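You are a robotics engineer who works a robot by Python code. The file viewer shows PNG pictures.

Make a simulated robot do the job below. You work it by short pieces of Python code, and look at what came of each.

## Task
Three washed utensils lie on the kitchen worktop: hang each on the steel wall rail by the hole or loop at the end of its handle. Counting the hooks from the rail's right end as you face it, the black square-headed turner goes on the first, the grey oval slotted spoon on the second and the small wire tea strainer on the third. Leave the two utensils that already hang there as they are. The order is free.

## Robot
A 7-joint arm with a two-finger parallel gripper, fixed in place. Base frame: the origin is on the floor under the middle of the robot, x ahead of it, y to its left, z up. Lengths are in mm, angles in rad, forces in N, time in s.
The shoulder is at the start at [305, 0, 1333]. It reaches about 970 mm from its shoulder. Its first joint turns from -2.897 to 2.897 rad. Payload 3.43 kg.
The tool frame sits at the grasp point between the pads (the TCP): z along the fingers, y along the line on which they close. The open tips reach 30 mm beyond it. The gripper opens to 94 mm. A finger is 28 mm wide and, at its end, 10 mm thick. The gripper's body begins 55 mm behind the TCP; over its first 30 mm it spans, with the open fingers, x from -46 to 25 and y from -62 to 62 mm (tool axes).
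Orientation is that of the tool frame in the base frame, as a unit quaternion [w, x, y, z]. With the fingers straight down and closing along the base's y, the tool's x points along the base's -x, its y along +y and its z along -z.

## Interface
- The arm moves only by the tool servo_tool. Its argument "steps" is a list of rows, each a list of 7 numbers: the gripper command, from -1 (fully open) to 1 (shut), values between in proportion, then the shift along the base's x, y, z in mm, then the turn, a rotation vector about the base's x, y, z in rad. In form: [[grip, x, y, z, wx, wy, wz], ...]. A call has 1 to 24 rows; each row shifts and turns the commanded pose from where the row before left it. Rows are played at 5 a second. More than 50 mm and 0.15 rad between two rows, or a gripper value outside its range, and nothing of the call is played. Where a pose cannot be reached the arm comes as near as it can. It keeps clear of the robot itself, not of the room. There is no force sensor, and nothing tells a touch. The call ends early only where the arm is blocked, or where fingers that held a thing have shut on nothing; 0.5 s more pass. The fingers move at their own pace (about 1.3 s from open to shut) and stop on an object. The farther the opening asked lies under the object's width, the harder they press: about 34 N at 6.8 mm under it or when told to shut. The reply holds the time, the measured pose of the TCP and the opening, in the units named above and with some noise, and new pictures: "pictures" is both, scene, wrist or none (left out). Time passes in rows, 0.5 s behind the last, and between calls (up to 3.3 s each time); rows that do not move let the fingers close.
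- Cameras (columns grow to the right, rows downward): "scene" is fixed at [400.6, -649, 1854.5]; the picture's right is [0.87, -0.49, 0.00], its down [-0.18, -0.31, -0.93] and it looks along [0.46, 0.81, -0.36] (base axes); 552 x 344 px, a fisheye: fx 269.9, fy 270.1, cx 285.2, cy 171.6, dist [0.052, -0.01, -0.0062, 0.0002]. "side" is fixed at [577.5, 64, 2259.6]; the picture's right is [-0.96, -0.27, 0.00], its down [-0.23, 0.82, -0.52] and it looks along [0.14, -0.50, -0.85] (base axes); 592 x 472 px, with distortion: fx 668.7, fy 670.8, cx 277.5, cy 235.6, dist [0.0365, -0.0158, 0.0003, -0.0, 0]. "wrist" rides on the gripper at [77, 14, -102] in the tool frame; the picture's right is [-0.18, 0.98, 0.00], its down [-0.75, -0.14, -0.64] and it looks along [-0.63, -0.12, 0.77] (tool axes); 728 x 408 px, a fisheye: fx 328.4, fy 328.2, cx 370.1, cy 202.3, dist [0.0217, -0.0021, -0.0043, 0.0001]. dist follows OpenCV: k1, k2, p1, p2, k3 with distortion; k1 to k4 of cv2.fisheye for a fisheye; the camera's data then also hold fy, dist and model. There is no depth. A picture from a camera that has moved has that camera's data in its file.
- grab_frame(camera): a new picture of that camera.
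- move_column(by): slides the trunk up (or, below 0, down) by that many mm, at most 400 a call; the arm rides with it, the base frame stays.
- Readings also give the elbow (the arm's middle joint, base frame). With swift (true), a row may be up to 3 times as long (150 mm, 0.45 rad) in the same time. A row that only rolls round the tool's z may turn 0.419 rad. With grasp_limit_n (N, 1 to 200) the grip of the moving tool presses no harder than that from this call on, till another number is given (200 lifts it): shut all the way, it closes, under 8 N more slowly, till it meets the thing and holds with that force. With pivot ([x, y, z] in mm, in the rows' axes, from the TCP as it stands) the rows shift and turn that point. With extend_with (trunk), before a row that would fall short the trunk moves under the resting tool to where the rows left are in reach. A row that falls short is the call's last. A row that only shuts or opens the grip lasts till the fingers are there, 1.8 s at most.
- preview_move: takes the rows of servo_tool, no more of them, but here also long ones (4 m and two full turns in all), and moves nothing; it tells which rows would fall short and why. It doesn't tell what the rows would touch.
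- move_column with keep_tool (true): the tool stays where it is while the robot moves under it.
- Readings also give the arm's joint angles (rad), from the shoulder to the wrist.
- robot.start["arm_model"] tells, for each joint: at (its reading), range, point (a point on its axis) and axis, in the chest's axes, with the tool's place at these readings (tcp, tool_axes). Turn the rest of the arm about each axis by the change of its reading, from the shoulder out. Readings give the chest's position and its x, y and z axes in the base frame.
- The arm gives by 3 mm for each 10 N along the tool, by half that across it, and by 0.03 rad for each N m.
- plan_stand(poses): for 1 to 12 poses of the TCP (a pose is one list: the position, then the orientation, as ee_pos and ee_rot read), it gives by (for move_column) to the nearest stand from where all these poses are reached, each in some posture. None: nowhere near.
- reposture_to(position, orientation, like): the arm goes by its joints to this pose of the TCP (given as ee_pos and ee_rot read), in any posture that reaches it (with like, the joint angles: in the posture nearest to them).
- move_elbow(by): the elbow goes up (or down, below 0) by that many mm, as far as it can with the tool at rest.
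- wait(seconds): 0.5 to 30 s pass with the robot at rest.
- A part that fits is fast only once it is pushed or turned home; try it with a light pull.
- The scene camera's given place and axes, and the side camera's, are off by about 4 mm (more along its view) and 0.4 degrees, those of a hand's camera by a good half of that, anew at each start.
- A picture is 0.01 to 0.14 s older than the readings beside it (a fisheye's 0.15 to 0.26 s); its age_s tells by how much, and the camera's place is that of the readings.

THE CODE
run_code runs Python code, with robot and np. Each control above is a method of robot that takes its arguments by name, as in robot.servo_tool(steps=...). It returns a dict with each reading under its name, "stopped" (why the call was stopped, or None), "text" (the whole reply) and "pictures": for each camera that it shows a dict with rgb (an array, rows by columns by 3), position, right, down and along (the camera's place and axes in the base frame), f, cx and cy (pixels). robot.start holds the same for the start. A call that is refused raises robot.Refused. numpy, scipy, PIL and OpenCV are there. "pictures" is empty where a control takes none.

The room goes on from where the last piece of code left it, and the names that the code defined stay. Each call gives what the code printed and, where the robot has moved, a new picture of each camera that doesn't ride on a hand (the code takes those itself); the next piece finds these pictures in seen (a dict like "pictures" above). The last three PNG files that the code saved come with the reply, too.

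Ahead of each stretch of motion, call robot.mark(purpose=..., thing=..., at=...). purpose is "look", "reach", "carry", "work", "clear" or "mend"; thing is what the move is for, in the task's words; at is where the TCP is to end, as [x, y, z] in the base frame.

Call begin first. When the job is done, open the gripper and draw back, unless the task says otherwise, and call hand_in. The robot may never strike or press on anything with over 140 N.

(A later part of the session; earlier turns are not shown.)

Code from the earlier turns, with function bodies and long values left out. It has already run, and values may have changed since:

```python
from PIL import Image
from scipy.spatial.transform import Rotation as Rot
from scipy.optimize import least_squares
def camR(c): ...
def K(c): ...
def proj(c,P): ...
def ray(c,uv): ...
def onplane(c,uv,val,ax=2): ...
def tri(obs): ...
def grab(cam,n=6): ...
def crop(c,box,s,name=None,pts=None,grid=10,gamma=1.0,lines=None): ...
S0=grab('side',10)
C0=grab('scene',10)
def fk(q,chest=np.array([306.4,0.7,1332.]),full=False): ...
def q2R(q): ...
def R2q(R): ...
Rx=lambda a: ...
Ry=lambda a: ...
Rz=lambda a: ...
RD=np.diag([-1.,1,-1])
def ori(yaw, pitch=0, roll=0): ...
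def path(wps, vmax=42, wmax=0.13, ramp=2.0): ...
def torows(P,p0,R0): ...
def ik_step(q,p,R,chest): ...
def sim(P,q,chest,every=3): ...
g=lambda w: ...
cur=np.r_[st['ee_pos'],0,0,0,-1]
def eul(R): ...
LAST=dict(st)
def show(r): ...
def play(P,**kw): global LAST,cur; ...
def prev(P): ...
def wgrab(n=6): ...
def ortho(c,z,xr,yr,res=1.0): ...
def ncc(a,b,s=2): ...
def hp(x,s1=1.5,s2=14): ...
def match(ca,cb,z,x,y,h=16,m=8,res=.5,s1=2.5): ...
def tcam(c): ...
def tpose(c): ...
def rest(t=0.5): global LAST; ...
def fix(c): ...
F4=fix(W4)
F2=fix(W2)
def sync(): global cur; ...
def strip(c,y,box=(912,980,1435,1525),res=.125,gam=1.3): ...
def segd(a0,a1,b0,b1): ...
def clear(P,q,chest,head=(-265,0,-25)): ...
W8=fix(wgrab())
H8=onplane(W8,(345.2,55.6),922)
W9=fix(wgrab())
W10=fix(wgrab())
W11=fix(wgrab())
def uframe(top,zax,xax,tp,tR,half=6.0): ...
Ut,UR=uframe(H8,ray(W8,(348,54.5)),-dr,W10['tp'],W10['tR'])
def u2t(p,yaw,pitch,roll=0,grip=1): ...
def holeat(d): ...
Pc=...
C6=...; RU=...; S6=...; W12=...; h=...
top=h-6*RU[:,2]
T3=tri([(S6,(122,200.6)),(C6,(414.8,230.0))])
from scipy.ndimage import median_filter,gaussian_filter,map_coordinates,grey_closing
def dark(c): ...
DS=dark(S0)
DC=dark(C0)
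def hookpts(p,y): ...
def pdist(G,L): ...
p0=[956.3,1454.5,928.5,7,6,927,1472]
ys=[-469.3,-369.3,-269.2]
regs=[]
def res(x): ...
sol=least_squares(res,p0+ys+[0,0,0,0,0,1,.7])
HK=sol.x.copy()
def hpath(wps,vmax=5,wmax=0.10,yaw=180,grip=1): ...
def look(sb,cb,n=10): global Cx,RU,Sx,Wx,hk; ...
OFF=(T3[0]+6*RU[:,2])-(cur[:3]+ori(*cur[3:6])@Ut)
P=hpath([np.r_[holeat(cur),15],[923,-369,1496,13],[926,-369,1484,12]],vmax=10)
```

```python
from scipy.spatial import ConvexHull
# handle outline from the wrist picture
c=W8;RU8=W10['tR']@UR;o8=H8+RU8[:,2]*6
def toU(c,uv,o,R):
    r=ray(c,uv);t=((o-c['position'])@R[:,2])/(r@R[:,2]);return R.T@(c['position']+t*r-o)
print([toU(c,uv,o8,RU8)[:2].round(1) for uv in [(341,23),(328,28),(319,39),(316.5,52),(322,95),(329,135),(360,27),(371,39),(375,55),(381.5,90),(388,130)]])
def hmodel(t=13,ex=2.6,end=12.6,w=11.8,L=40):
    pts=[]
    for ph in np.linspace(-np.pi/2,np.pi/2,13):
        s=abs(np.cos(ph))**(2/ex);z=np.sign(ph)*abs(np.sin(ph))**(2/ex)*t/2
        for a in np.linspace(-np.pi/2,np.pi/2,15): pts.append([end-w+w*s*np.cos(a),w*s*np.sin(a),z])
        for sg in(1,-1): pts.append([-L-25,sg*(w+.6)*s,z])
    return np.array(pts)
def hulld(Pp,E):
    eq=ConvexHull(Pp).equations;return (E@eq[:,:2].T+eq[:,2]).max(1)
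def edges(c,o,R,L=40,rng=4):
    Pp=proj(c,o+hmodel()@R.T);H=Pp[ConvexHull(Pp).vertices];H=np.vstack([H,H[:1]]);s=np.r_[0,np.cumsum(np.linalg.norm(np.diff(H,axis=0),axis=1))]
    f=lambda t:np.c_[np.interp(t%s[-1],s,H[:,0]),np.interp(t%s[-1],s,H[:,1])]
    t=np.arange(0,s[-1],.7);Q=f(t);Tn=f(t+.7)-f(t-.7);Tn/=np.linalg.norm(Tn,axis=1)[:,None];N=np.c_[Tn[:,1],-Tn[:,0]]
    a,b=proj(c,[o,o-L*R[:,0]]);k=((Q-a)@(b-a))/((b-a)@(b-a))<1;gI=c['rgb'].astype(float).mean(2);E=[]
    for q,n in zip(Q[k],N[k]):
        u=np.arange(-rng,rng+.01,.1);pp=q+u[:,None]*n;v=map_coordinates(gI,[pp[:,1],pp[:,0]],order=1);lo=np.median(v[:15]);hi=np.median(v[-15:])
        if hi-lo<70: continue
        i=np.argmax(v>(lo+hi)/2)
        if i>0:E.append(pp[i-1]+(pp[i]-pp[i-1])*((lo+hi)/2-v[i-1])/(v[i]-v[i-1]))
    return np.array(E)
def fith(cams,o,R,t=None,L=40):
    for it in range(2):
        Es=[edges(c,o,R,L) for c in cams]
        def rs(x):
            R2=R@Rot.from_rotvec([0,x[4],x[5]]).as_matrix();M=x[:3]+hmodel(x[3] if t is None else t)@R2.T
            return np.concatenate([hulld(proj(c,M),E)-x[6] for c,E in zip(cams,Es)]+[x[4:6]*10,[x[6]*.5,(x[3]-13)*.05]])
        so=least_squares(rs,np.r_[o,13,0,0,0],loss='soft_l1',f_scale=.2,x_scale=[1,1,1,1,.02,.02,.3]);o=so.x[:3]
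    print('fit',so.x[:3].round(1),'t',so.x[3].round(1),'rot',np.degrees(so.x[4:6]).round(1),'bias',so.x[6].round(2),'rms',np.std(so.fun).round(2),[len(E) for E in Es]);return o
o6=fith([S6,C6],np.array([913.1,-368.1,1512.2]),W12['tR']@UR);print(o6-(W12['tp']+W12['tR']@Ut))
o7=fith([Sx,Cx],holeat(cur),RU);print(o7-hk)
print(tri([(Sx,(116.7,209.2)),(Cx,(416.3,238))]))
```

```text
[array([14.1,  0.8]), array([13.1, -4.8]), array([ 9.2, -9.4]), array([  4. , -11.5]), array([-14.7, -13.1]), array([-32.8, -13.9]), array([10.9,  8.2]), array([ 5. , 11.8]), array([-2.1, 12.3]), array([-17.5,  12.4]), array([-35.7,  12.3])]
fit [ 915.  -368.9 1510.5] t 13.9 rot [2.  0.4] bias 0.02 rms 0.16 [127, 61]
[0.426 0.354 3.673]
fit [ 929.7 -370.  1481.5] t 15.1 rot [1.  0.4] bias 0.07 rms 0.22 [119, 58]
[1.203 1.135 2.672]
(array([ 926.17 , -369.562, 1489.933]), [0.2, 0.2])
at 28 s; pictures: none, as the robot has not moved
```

```python
hmodel.__defaults__=(14.5,2.6,13.9,12.1,40)
def wire():
    a=np.linspace(0,np.pi/2,60);return np.vstack([np.c_[np.full(60,927.3),np.linspace(1471.5,1463,60)],np.c_[935.6-8.3*np.cos(a),1463-8.3*np.sin(a)],np.c_[np.linspace(935.6,948,60),np.full(60,1454.7)],np.c_[948+8*np.sin(a),1462.7-8*np.cos(a)]])
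WI=wire()
def clr(x,z,th,hl=5.5,ht=7.2):
    th=np.radians(th);d=WI-[x,z];u=d@[np.cos(th),np.sin(th)];w=d@[np.sin(th),-np.cos(th)]
    ex=np.maximum(abs(w)-ht,0);f=lambda m:np.where(ex>0,np.hypot(np.maximum(m,0),ex),m).min()-1.75
    return round(f(hl-u),1),round(f(hl+u),1)
for w in [(927.3,1469,14),(928.3,1463.5,24),(929.6,1460.8,35),(931.3,1458.7,45),(933.4,1457,56),(936,1455.6,68),(939,1454.3,80),(940.5,1452.8,87)]: print(w,clr(*w))
OFF=np.array([927.8,-369.8,1482])-(cur[:3]+ori(*cur[3:6])@Ut);print(OFF)
P=hpath([np.r_[holeat(cur),12],[926.3,-369,1479.5,12],[927.3,-369,1469,14],[927.8,-369,1465.5,19]],vmax=3.5)
if prev(P):
    r=play(np.vstack([P,P[-1:]]));look((90,185,160,245),(390,215,445,265));o=fith([Sx,Cx],holeat(cur),RU);print(o-hk)
```

```text
(927.3, 1469, 14) (np.float64(3.1), np.float64(2.1))
(928.3, 1463.5, 24) (np.float64(1.5), np.float64(1.9))
(929.6, 1460.8, 35) (np.float64(0.9), np.float64(1.6))
(931.3, 1458.7, 45) (np.float64(1.0), np.float64(1.5))
(933.4, 1457, 56) (np.float64(1.1), np.float64(1.7))
(936, 1455.6, 68) (np.float64(1.6), np.float64(2.2))
(939, 1454.3, 80) (np.float64(2.0), np.float64(3.4))
(940.5, 1452.8, 87) (np.float64(1.5), np.float64(5.4))
[-3.061  1.054  5.708]
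7 every row is in reach
t 30.0 pos [798.0, -367.6, 1438.1] eul [-179.2   30.     6.2] w 8.1 q [-0.073, 1.944, 1.229, 1.576, 1.717, 1.77, -1.475] elbow [679.4, -9.4, 1492.3] chest [307.1, -0.8, 1332.0] stopped None
err [-3.5  0.8  2.5] [ 0.34  0.13 -0.  ]
kin [ 925.696 -370.032 1461.583] expected [ 927.8 -369.  1465.5] [179.836  18.676  -0.214]
pred [[119.588 217.126]] [[414.448 244.16 ]]
fit [ 925.7 -369.9 1465. ] t 10.4 rot [2.  0.3] bias 0.02 rms 0.19 [124, 63]
[-0.032  0.117  3.368]
at 30 s; pictures: scene, side, a.png, b.png
```

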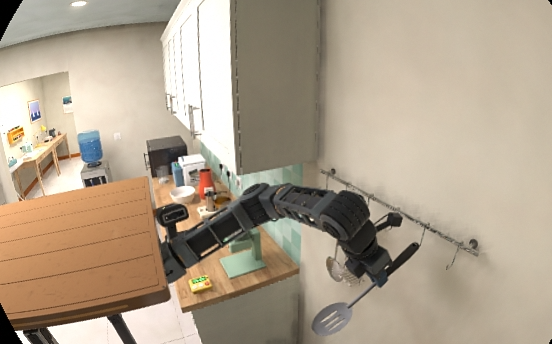

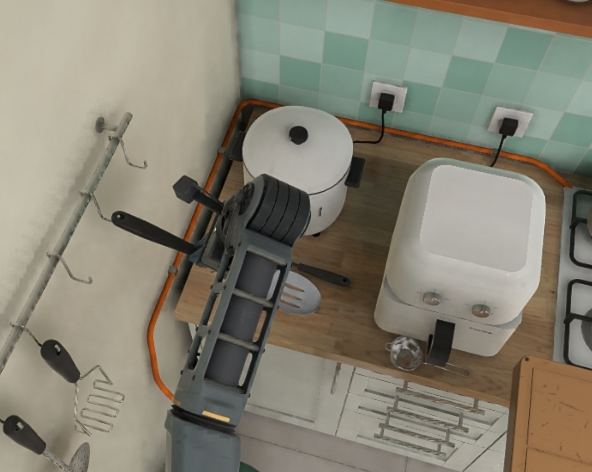

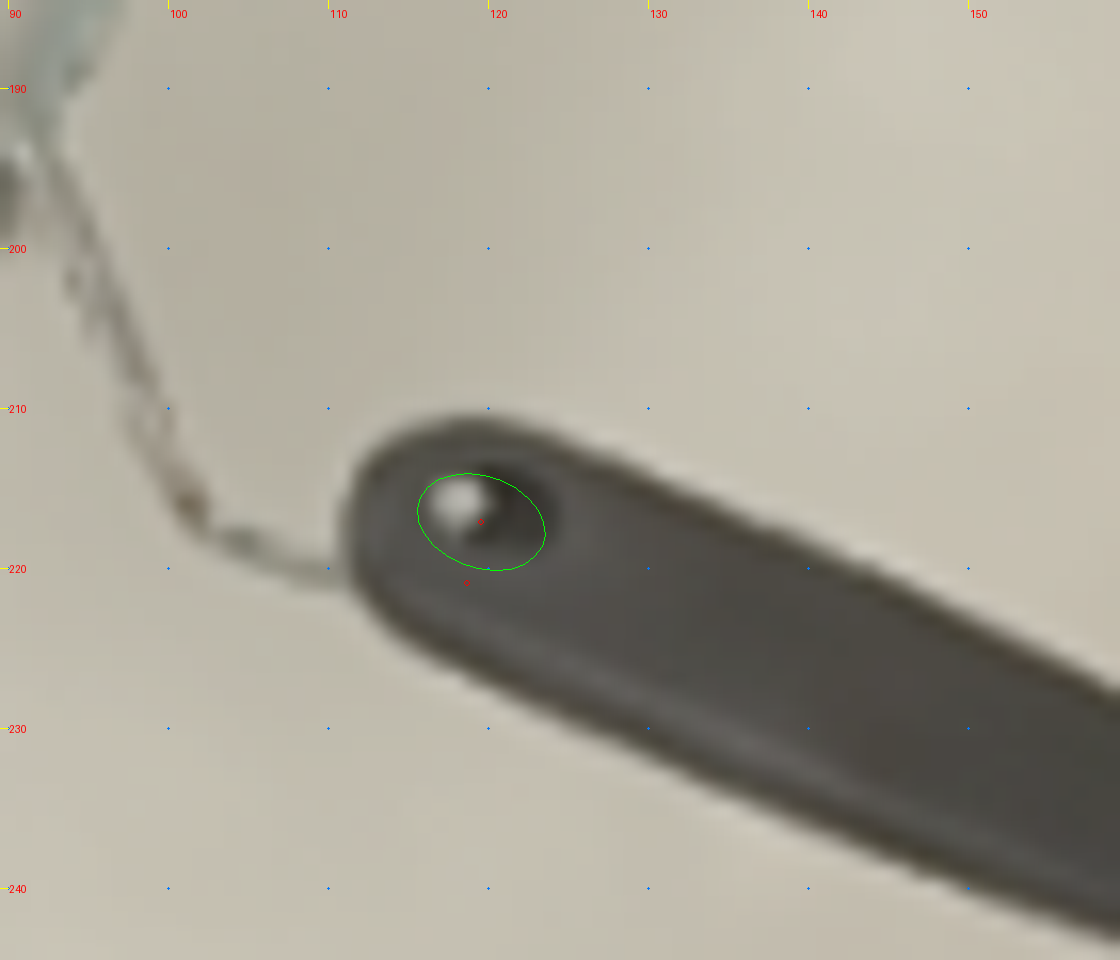

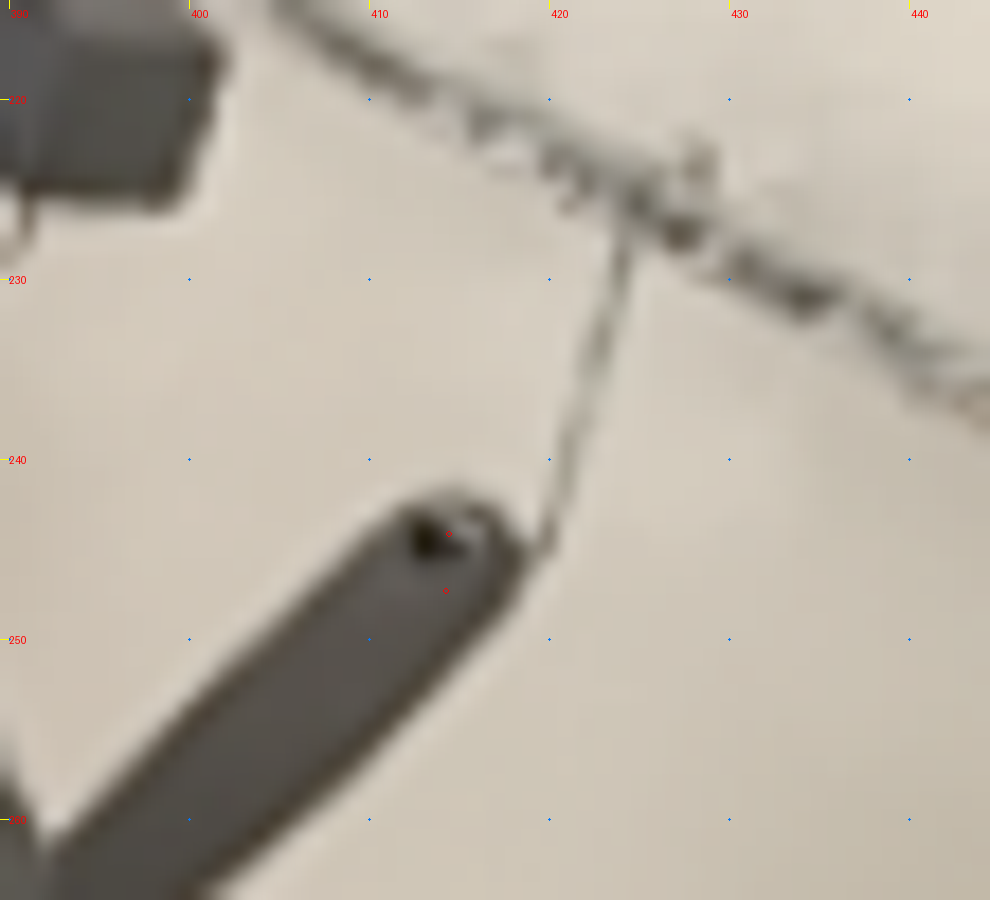

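```python
OFF=OFF+np.array([-1.4,-.7,-.4])
Pall=hpath([np.r_[holeat(cur),19],[928.4,-369,1463.5,25],[929.8,-369,1461,35],[931.4,-369,1458.9,45],[933.5,-369,1457.2,56],[936,-369,1455.8,68],[939,-369,1454.5,80],[940.5,-369,1453.3,87]],vmax=3.5,wmax=.085)
sim(Pall,LAST['joint angles'],LAST['chest position']);prev(Pall)
P=hpath([np.r_[holeat(cur),19],[928.4,-369,1463.5,25],[929.8,-369,1461,35],[931.4,-369,1458.9,45],[933.5,-369,1457.2,56]],vmax=3.5,wmax=.075)
r=play(np.vstack([P,P[-1:]]));look((90,190,160,250),(390,225,445,275));o=fith([Sx,Cx],holeat(cur),RU,t=13);print(o-hk)
Image.fromarray(np.hstack([np.array(crop(c,(280,0,450,170),5,gamma=.5)) for c in (W12,Wx)])).save('c.png')
```

```text
0 [ 803. -368. 1433.  181.   31.    7.] [-0.08  1.93  1.24  1.59  1.75  1.75 -1.48] [ 679.   -8. 1488.] 0.0
3 [ 815. -368. 1400.  181.   45.    7.] [-0.12  1.92  1.35  1.76  1.97  1.66 -1.58] [ 683.    7. 1479.] 0.0
6 [ 835. -368. 1369.  182.   59.    8.] [-0.14  1.9   1.49  1.87  2.27  1.6  -1.7 ] [ 686.   12. 1469.] 0.0
9 [ 863. -368. 1344.  183.   74.    9.] [-0.12  1.88  1.66  1.91  2.58  1.58 -1.81] [ 691.    8. 1455.] 0.0
12 [ 895. -368. 1327.  209.   88.   35.] [-0.08  1.9   1.88  1.86  2.86  1.57 -1.97] [ 691.   -8. 1454.] 0.0
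15 [ 919. -368. 1319.  174.   98.   -0.] [ 0.1   2.09  2.28  1.78  2.86  1.53 -2.3 ] [ 663.  -68. 1510.] 0.0
16 would fall short: row 15 (row 15: the arm would meet the robot's body; short by 4.0 mm and 0.017 rad; another posture of the arm reaches the last pose; with extend_with the robot looks for a place from which the rows are in reach)
t 32.8 pos [846.1, -367.6, 1356.4] eul [-177.1   66.8    8.8] w 8.1 q [-0.133, 1.902, 1.567, 1.911, 2.423, 1.6, -1.763] elbow [688.6, 13.9, 1461.9] chest [307.1, -0.8, 1332.0] stopped None
err [-3.1  0.1  1.7] [-0.28  0.33  0.03]
kin [ 934.301 -369.269 1452.016] expected [ 933.5 -369.  1457.2] [-179.527   55.521    0.478]
pred [[119.325 220.797]] [[414.106 247.233]]
fit [ 933.9 -368.1 1455.1] t 13.0 rot [2.2 0.1] bias -0.02 rms 0.34 [109, 69]
[-0.422  1.154  3.061]
at 33 s; pictures: scene, side, a.png, b.png, c.png
```

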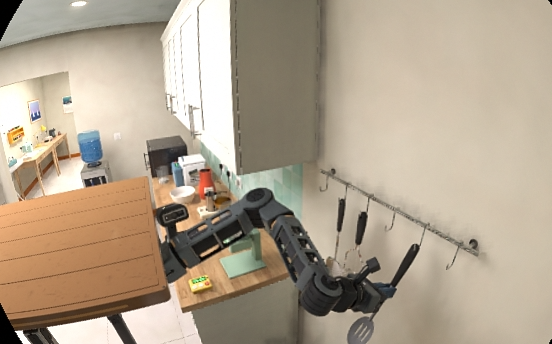

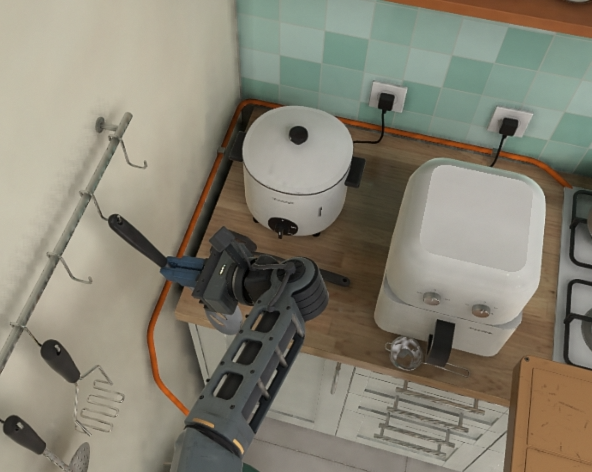

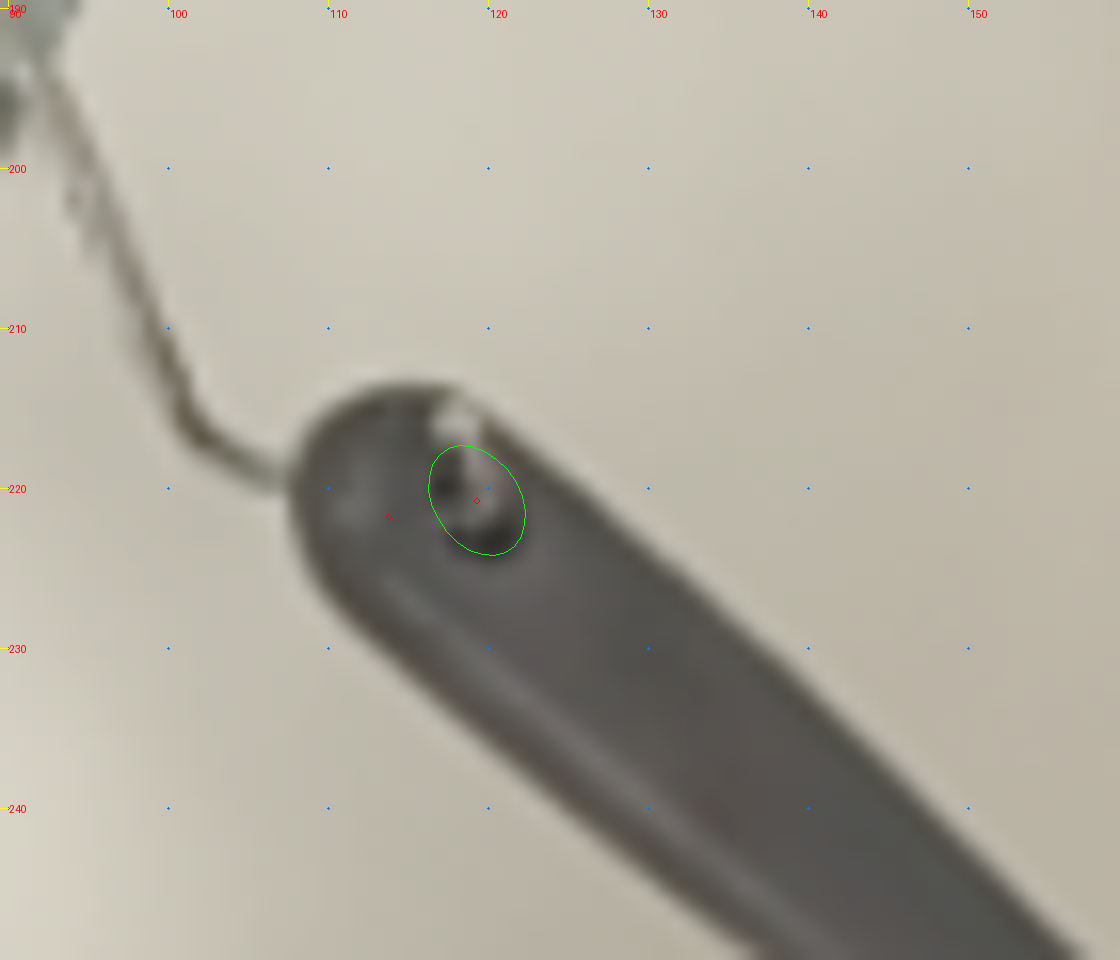

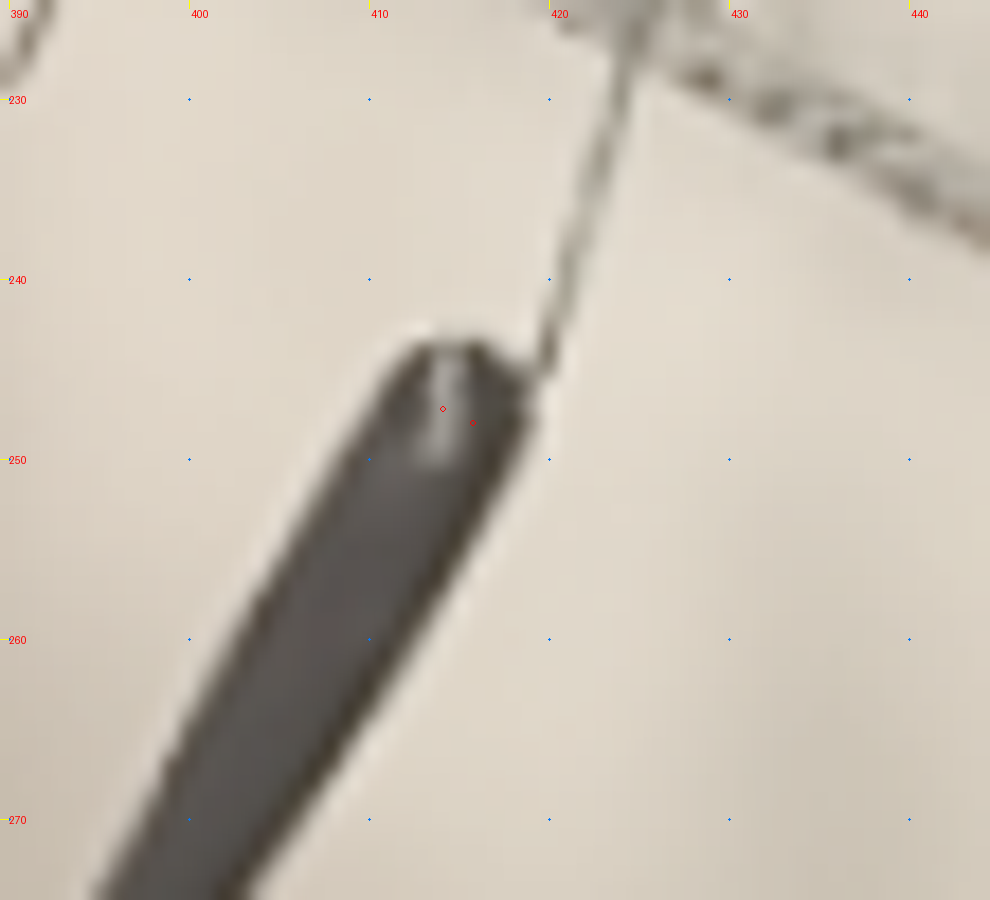

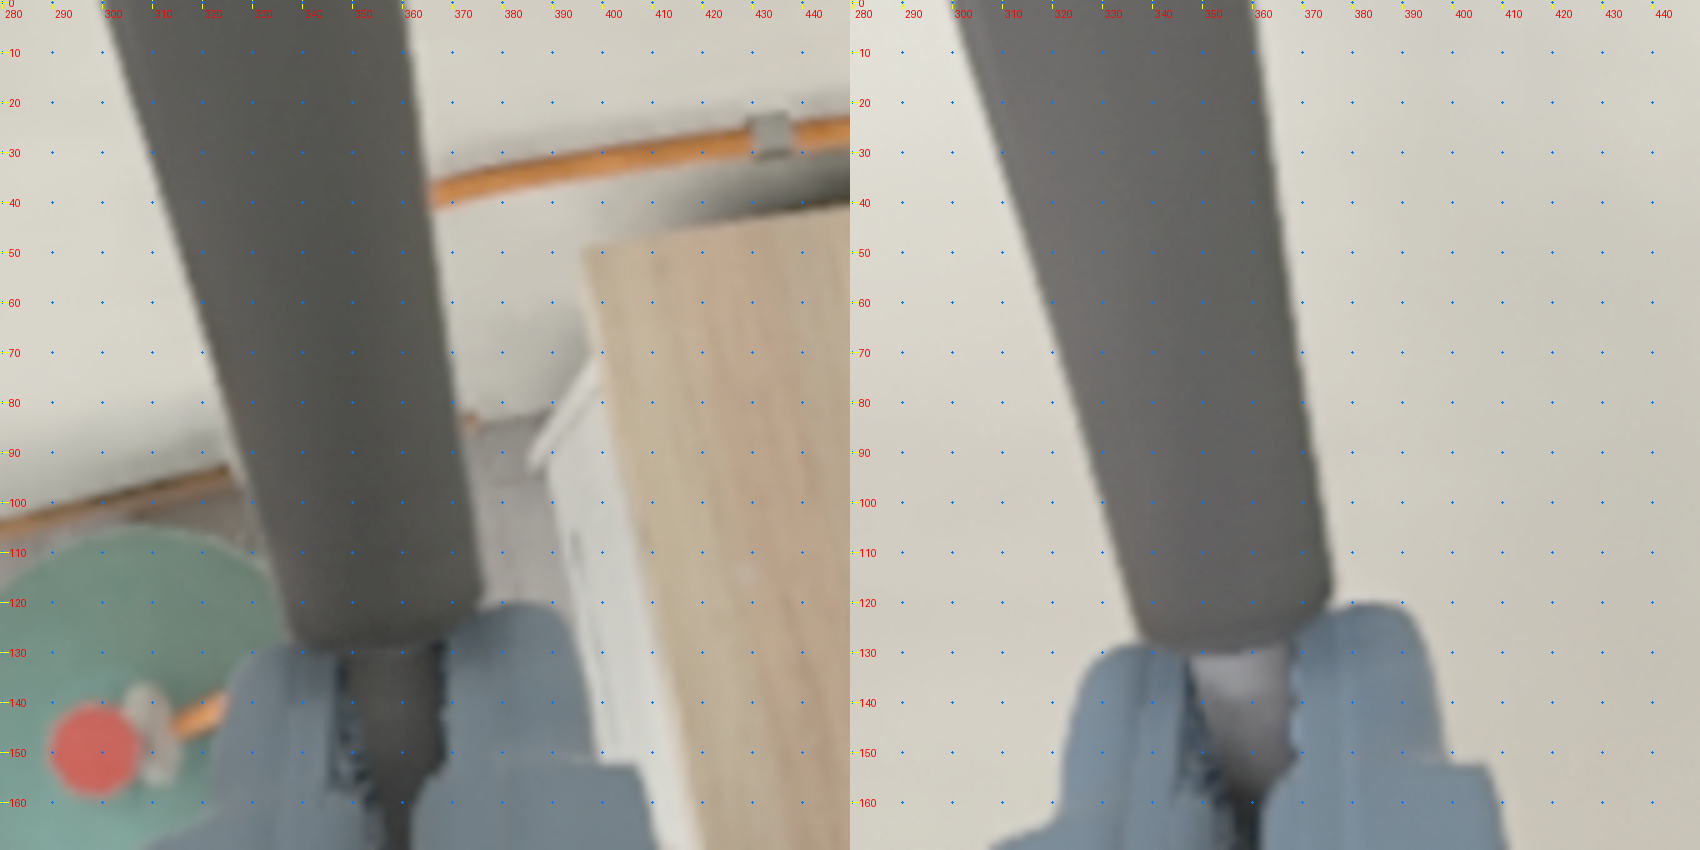

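```python
Rc=ori(*cur[3:6])
def ori(yaw,pitch=0,roll=0): return Rz(yaw)@Rx(roll)@Ry(pitch)@RD
def eul(R):
    e=Rot.from_matrix(R@RD.T).as_euler('ZXY',degrees=True);return np.array([(e[0]+90)%360-90,e[2],e[1]])
cur[3:6]=eul(Rc);print(cur,abs(ori(*cur[3:6])-Rc).max())
OFF=OFF+np.array([.3,.6,-1.3])
for te in (84,82,80,78):
    P=hpath([np.r_[holeat(cur),56],[936,-369,1455.6,68],[939.5,-369,1453.5,te]],vmax=3.5,wmax=.075)
    if prev(P): break
print(te);sim(P,LAST['joint angles'],LAST['chest position'],2)
P=hpath([np.r_[holeat(cur),56],[936,-369,1455.6,68],[939.5,-369,1453.5,min(te,82)]],vmax=3.5,wmax=.07)
r=play(np.vstack([P,P[-1:]]));look((90,190,160,250),(390,225,445,275));o=fith([Sx,Cx],holeat(cur),RU,t=13);print(o-hk)
```

```text
[ 849.233 -367.729 1354.725  174.774   67.329    3.148    1.   ] 3.3306690738754696e-16
9 every row is in reach
84
0 [ 851. -368. 1353.  175.   68.    3.] [-0.13  1.89  1.59  1.91  2.46  1.59 -1.77] [ 689.   11. 1461.] 0.0
2 [ 865. -368. 1343.  174.   75.    2.] [-0.12  1.88  1.67  1.91  2.61  1.58 -1.82] [ 692.    7. 1454.] 0.0
4 [ 882. -368. 1333.  174.   83.    2.] [-0.11  1.87  1.76  1.89  2.79  1.58 -1.87] [ 695.    2. 1444.] 0.0
6 [ 901. -368. 1325.  174.   91.    1.] [-0.04  1.97  1.98  1.84  2.86  1.55 -2.06] [ 684.  -22. 1475.] 0.0
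8 [ 911. -368. 1322.  174.   95.    0.] [ 0.04  2.04  2.15  1.81  2.86  1.54 -2.2 ] [ 672.  -47. 1499.] 0.0
t 35.0 pos [902.1, -367.5, 1326.8] eul [173.8  93.3   0.5] w 8.1 q [-0.009, 2.016, 2.051, 1.843, 2.859, 1.553, -2.124] elbow [676.5, -31.0, 1490.9] chest [307.1, -0.8, 1331.9] stopped None
err [-4.4  0.8  3.5] [ 0.06 -0.06 -0.1 ]
kin [ 939.879 -370.412 1451.733] expected [ 939.5 -369.  1453.5] [179.966  81.838  -0.121]
pred [[116.926 222.374]] [[414.694 248.534]]
fit [ 938.6 -369.1 1454. ] t 13.0 rot [1.4 0.1] bias -0.05 rms 0.39 [86, 63]
[-1.273  1.309  2.254]
at 35 s; pictures: scene, side, a.png, b.png
```

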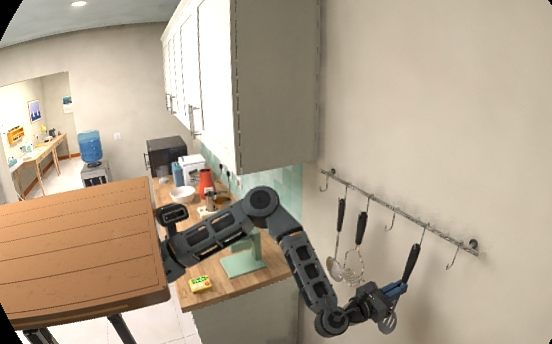

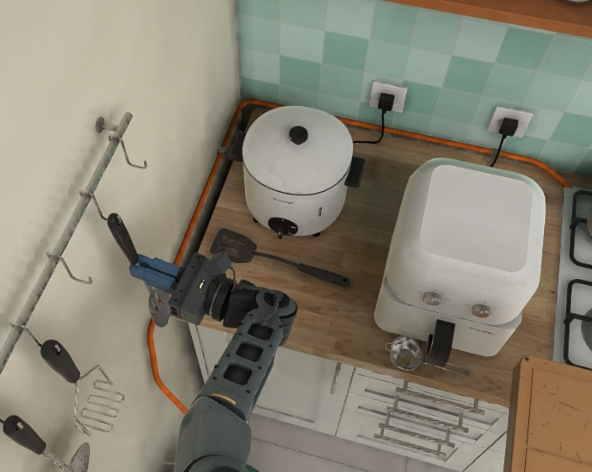

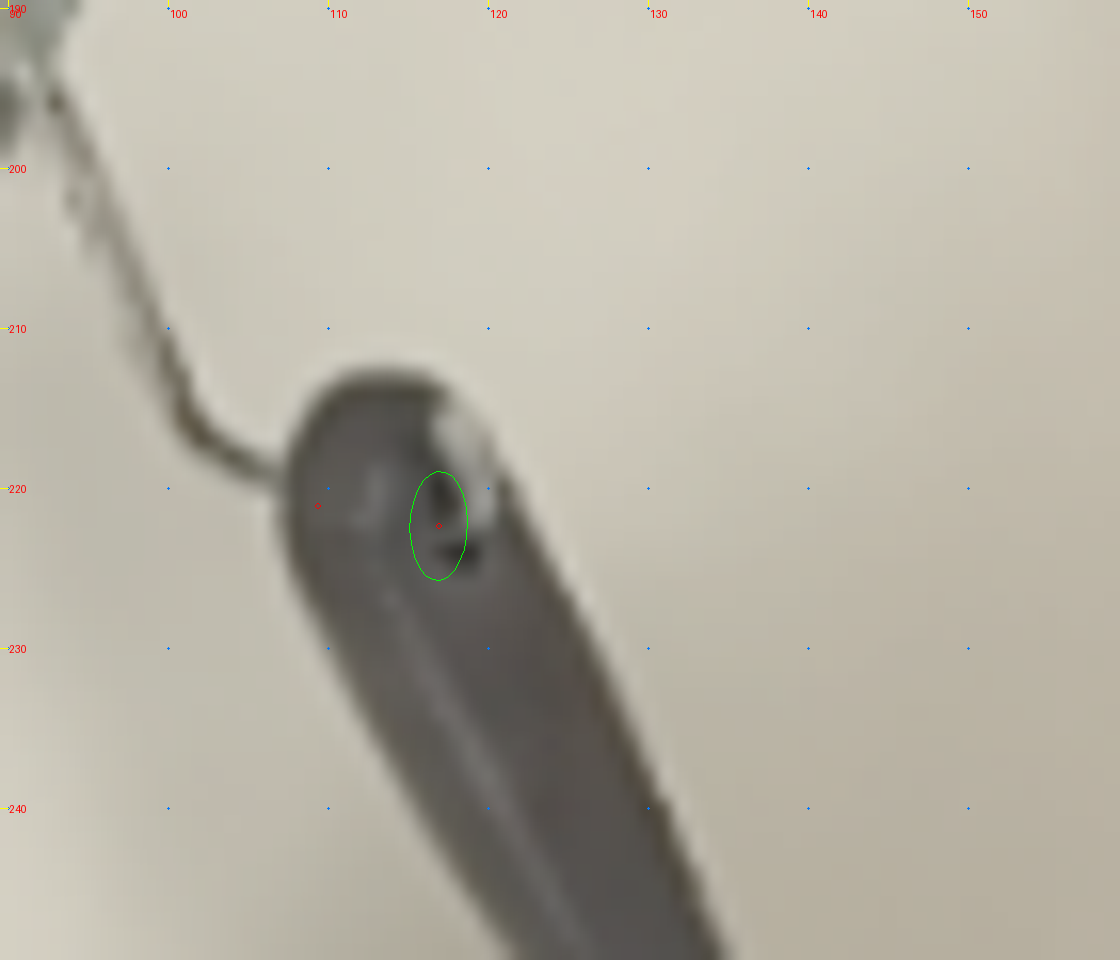

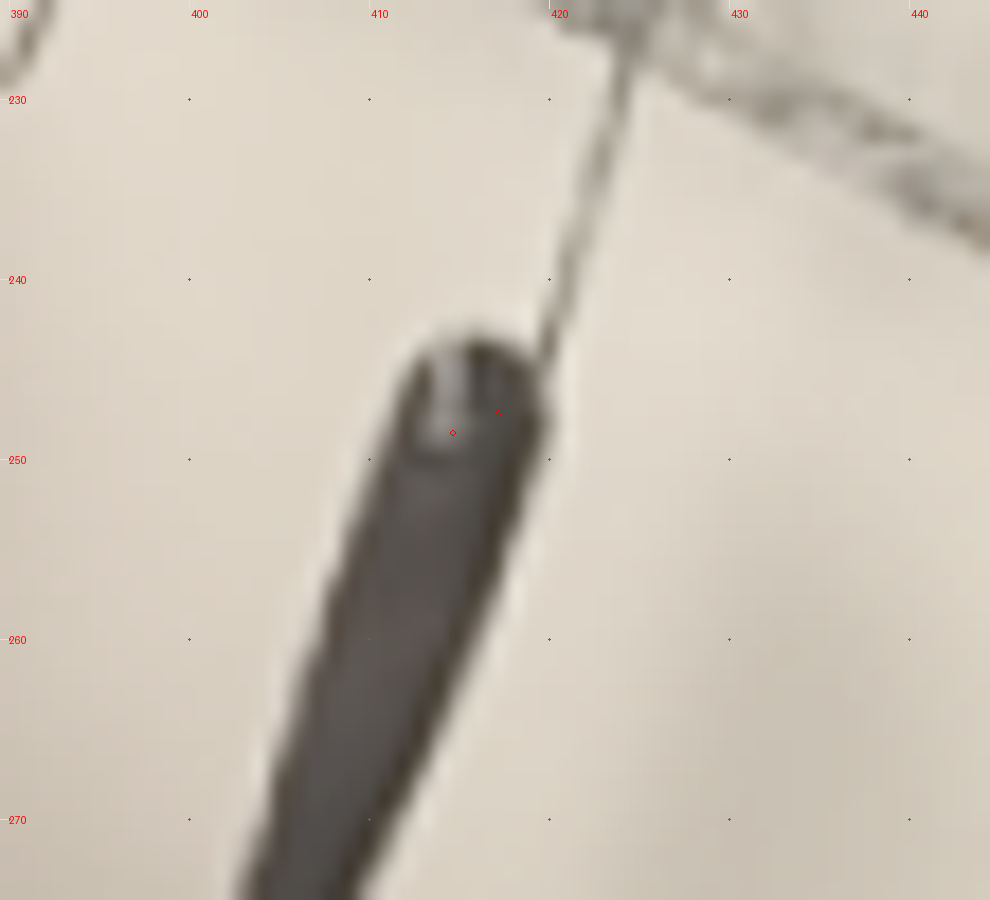

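```python
a=cur.copy();a[0]+=1.5;a[2]-=1.8
b=a.copy();b[6]=g(40)
robot.mark(purpose='clear',thing='grey oval slotted spoon',at=[830,-375,1320])
P=np.vstack([a,b,b,path([b,[870,-371,1321,174,90,0,g(40)],[830,-375,1320,172,82,0,g(40)]],vmax=25)])
if prev(P):
    r=play(P);W13=fix(wgrab());S7=grab('side');C7=grab('scene')
    crop(S7,(60,170,200,350),7,'a.png',gamma=.7);crop(C7,(360,210,460,344),8,'b.png',gamma=.7)
    crop(W12,(450,30,570,210),8,'c.png',gamma=.7)
```

```text
9 every row is in reach
t 37.9 pos [827.8, -374.3, 1321.2] eul [171.9  82.3  -0. ] w 40.0 q [-0.044, 2.018, 1.878, 2.023, 2.662, 1.623, -2.032] elbow [675.5, -20.2, 1497.8] chest [307.0, -0.8, 1332.2] stopped None
err [-2.2  0.7  1.2] [-0.01 -0.27 -0.05]
at 38 s; pictures: scene, side, a.png, b.png, c.png
```

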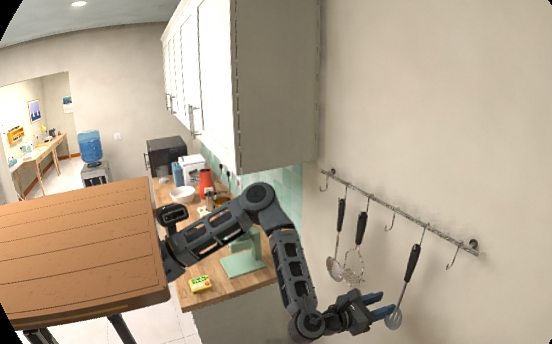

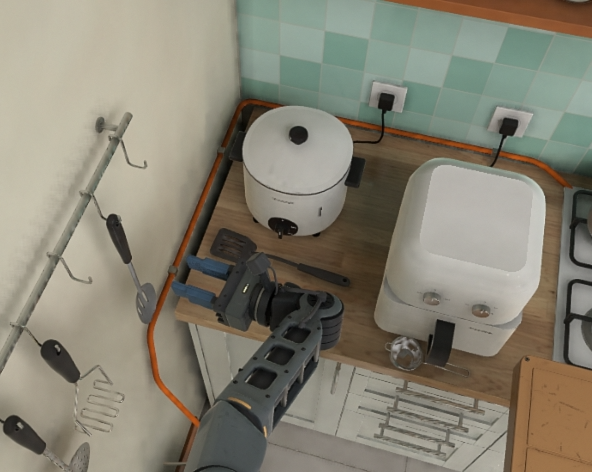

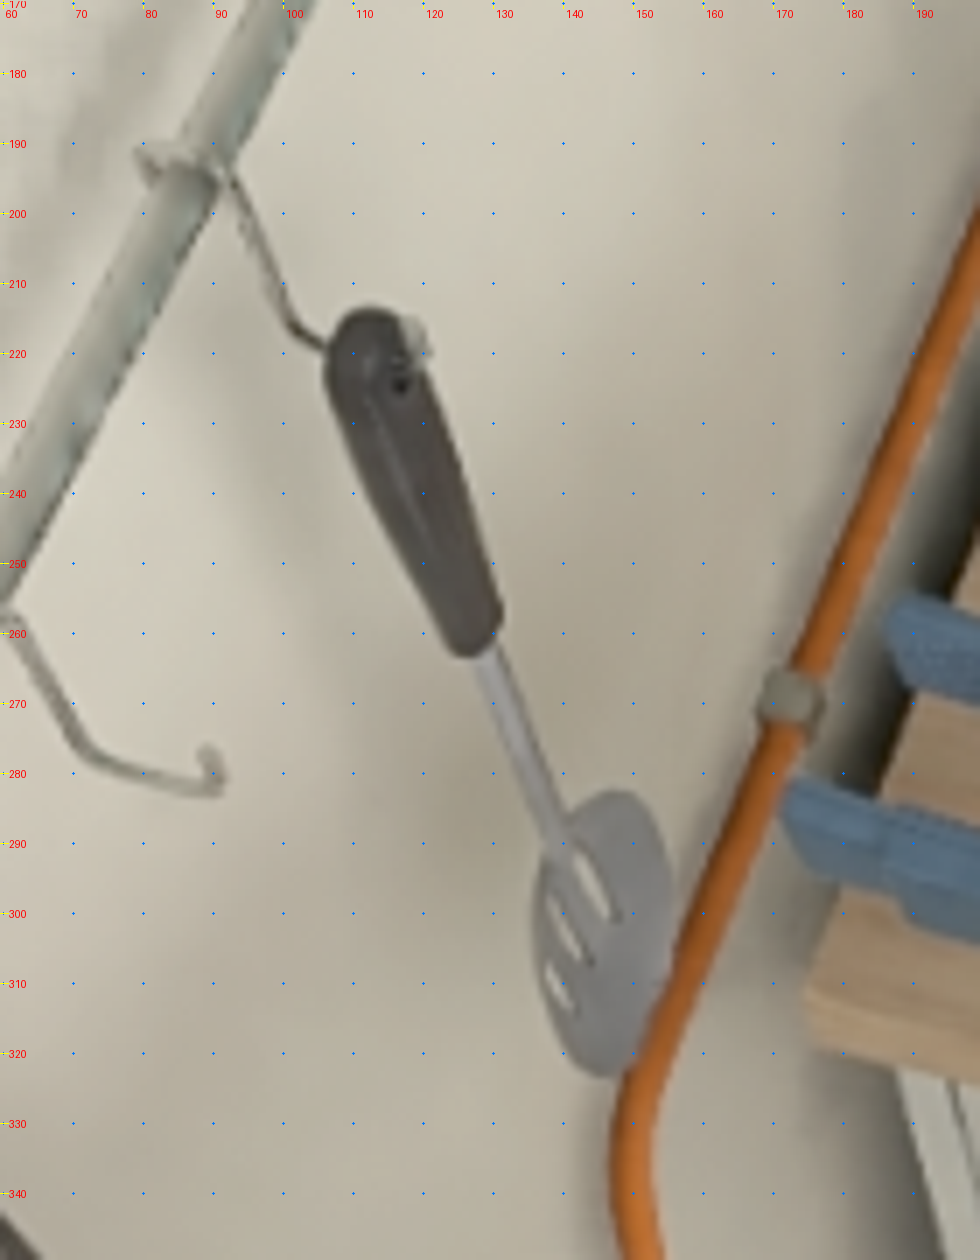

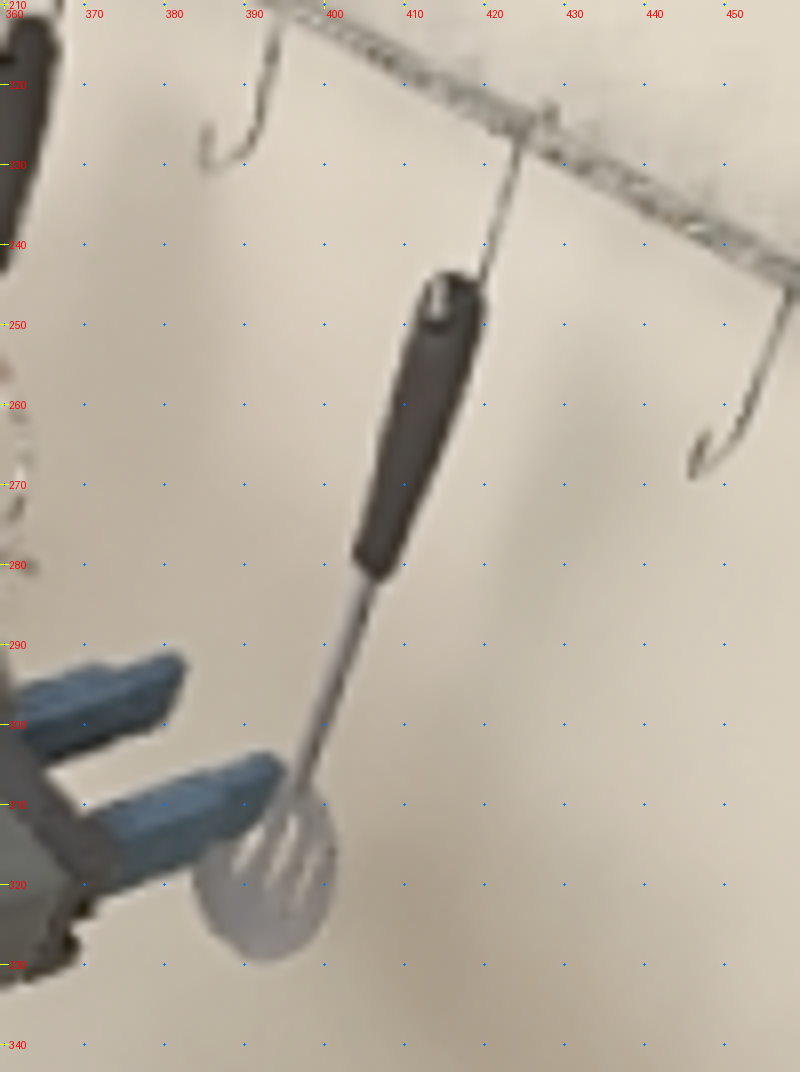

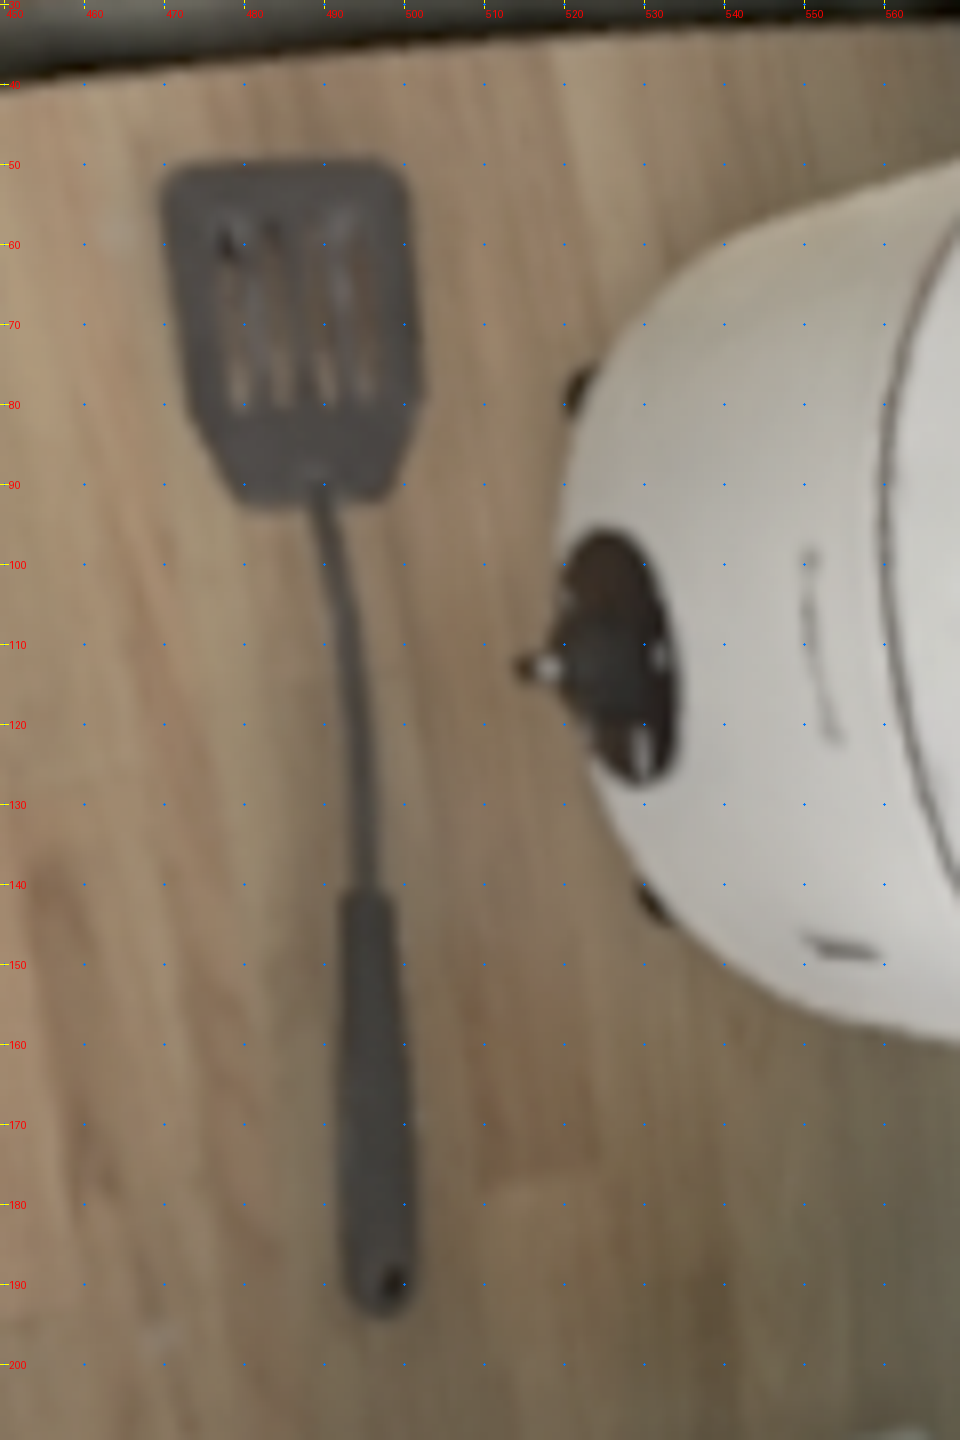

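```python
SF=dict(S0);SF['position']=S0['position']+np.array([-2.5,1.2,0])
A=onplane(SF,(344.3,279.8),924);B=onplane(SF,(214.5,239.5),911);print(A,B,onplane(F4,(177.8,159.3),924),onplane(F2,(209.8,131.7),924),onplane(W12,(498,189.5),924),onplane(W12,(484.7,49.5),911))
def vplane(c,uv,A,B):
    n=np.cross(B-A,[0,0,1.]);r=ray(c,uv);return c['position']+r*((A-c['position'])@n)/(r@n)
print(np.degrees(np.arctan2(B[1]-A[1],B[0]-A[0])))
for uv in [(340,279.7),(320,273.4),(299,266.2),(290,262.7),(280,259.3),(270,256),(260,253.8),(252,252.7)]: print(vplane(SF,uv,A,B).round(1))
A2=onplane(W12,(498,189.5),924);B2=onplane(W12,(484.7,49.5),911)
for uv in [(496.8,180),(496.3,160),(495.5,141),(495,130),(494.3,120),(493.2,110),(491.3,100),(489.5,93)]: print(vplane(W12,uv,A2,B2).round(1))
for y in (-715,-705,-695,-685):print('knob',onplane(SF,(279.5,238),y,1).round(0),onplane(W12,(513.7,113),y,1).round(0),onplane(SF,(279.5,233),y,1).round(0),onplane(W12,(518,113),y,1).round(0))
print('mark',tri([(SF,(320,211)),(F2,(120.5,306)),(F4,(100.5,356)),(W12,(554.5,148))]))
print('text',tri([(SF,(282.5,200.5)),(W12,(551,110))]),'top',tri([(SF,(298,134.5)),(W12,(626,104))]))
crop(W9,(0,0,364,408),3,'a.png',grid=20,gamma=.7)
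```

```text
[ 614.876 -646.338  924.   ] [ 932.396 -676.342  911.   ] [ 614.208 -649.066  924.   ] [ 614.479 -646.327  924.   ] [ 616.061 -646.164  924.   ] [ 933.966 -673.561  911.   ]
-5.3981064304074735
[ 624.5 -647.2  917.9]
[ 671.8 -651.7  916.3]
[ 722.3 -656.5  917.4]
[ 744.2 -658.6  919.8]
[ 768.6 -660.9  920.2]
[ 793.  -663.2  920.1]
[ 817.8 -665.5  914.8]
[ 837.9 -667.4  907.4]
[ 637.2 -648.   918.5]
[ 683.3 -652.   920.6]
[ 726.3 -655.7  922.2]
[ 750.9 -657.8  923.6]
[ 773.1 -659.7  923.9]
[ 795.3 -661.6  922.2]
[ 818.  -663.6  916.4]
[ 834.3 -665.   909.7]
knob [ 785. -715.  921.] [ 782. -715.  914.] [ 785. -715.  943.] [ 781. -715.  936.]
knob [ 782. -705.  938.] [ 782. -705.  935.] [ 782. -705.  960.] [ 782. -705.  956.]
knob [ 779. -695.  955.] [ 783. -695.  955.] [ 779. -695.  977.] [ 783. -695.  976.]
knob [ 776. -685.  972.] [ 784. -685.  976.] [ 777. -685.  994.] [ 784. -685.  996.]
mark (array([ 701.845, -749.326, 1018.983]), [1.0, 0.4, 1.3, 1.5])
text (array([ 782.703, -730.989, 1052.745]), [0.7, 0.7]) top (array([ 781.09 , -850.429, 1139.335]), [1.2, 1.2])
at 38 s; pictures: a.png
```

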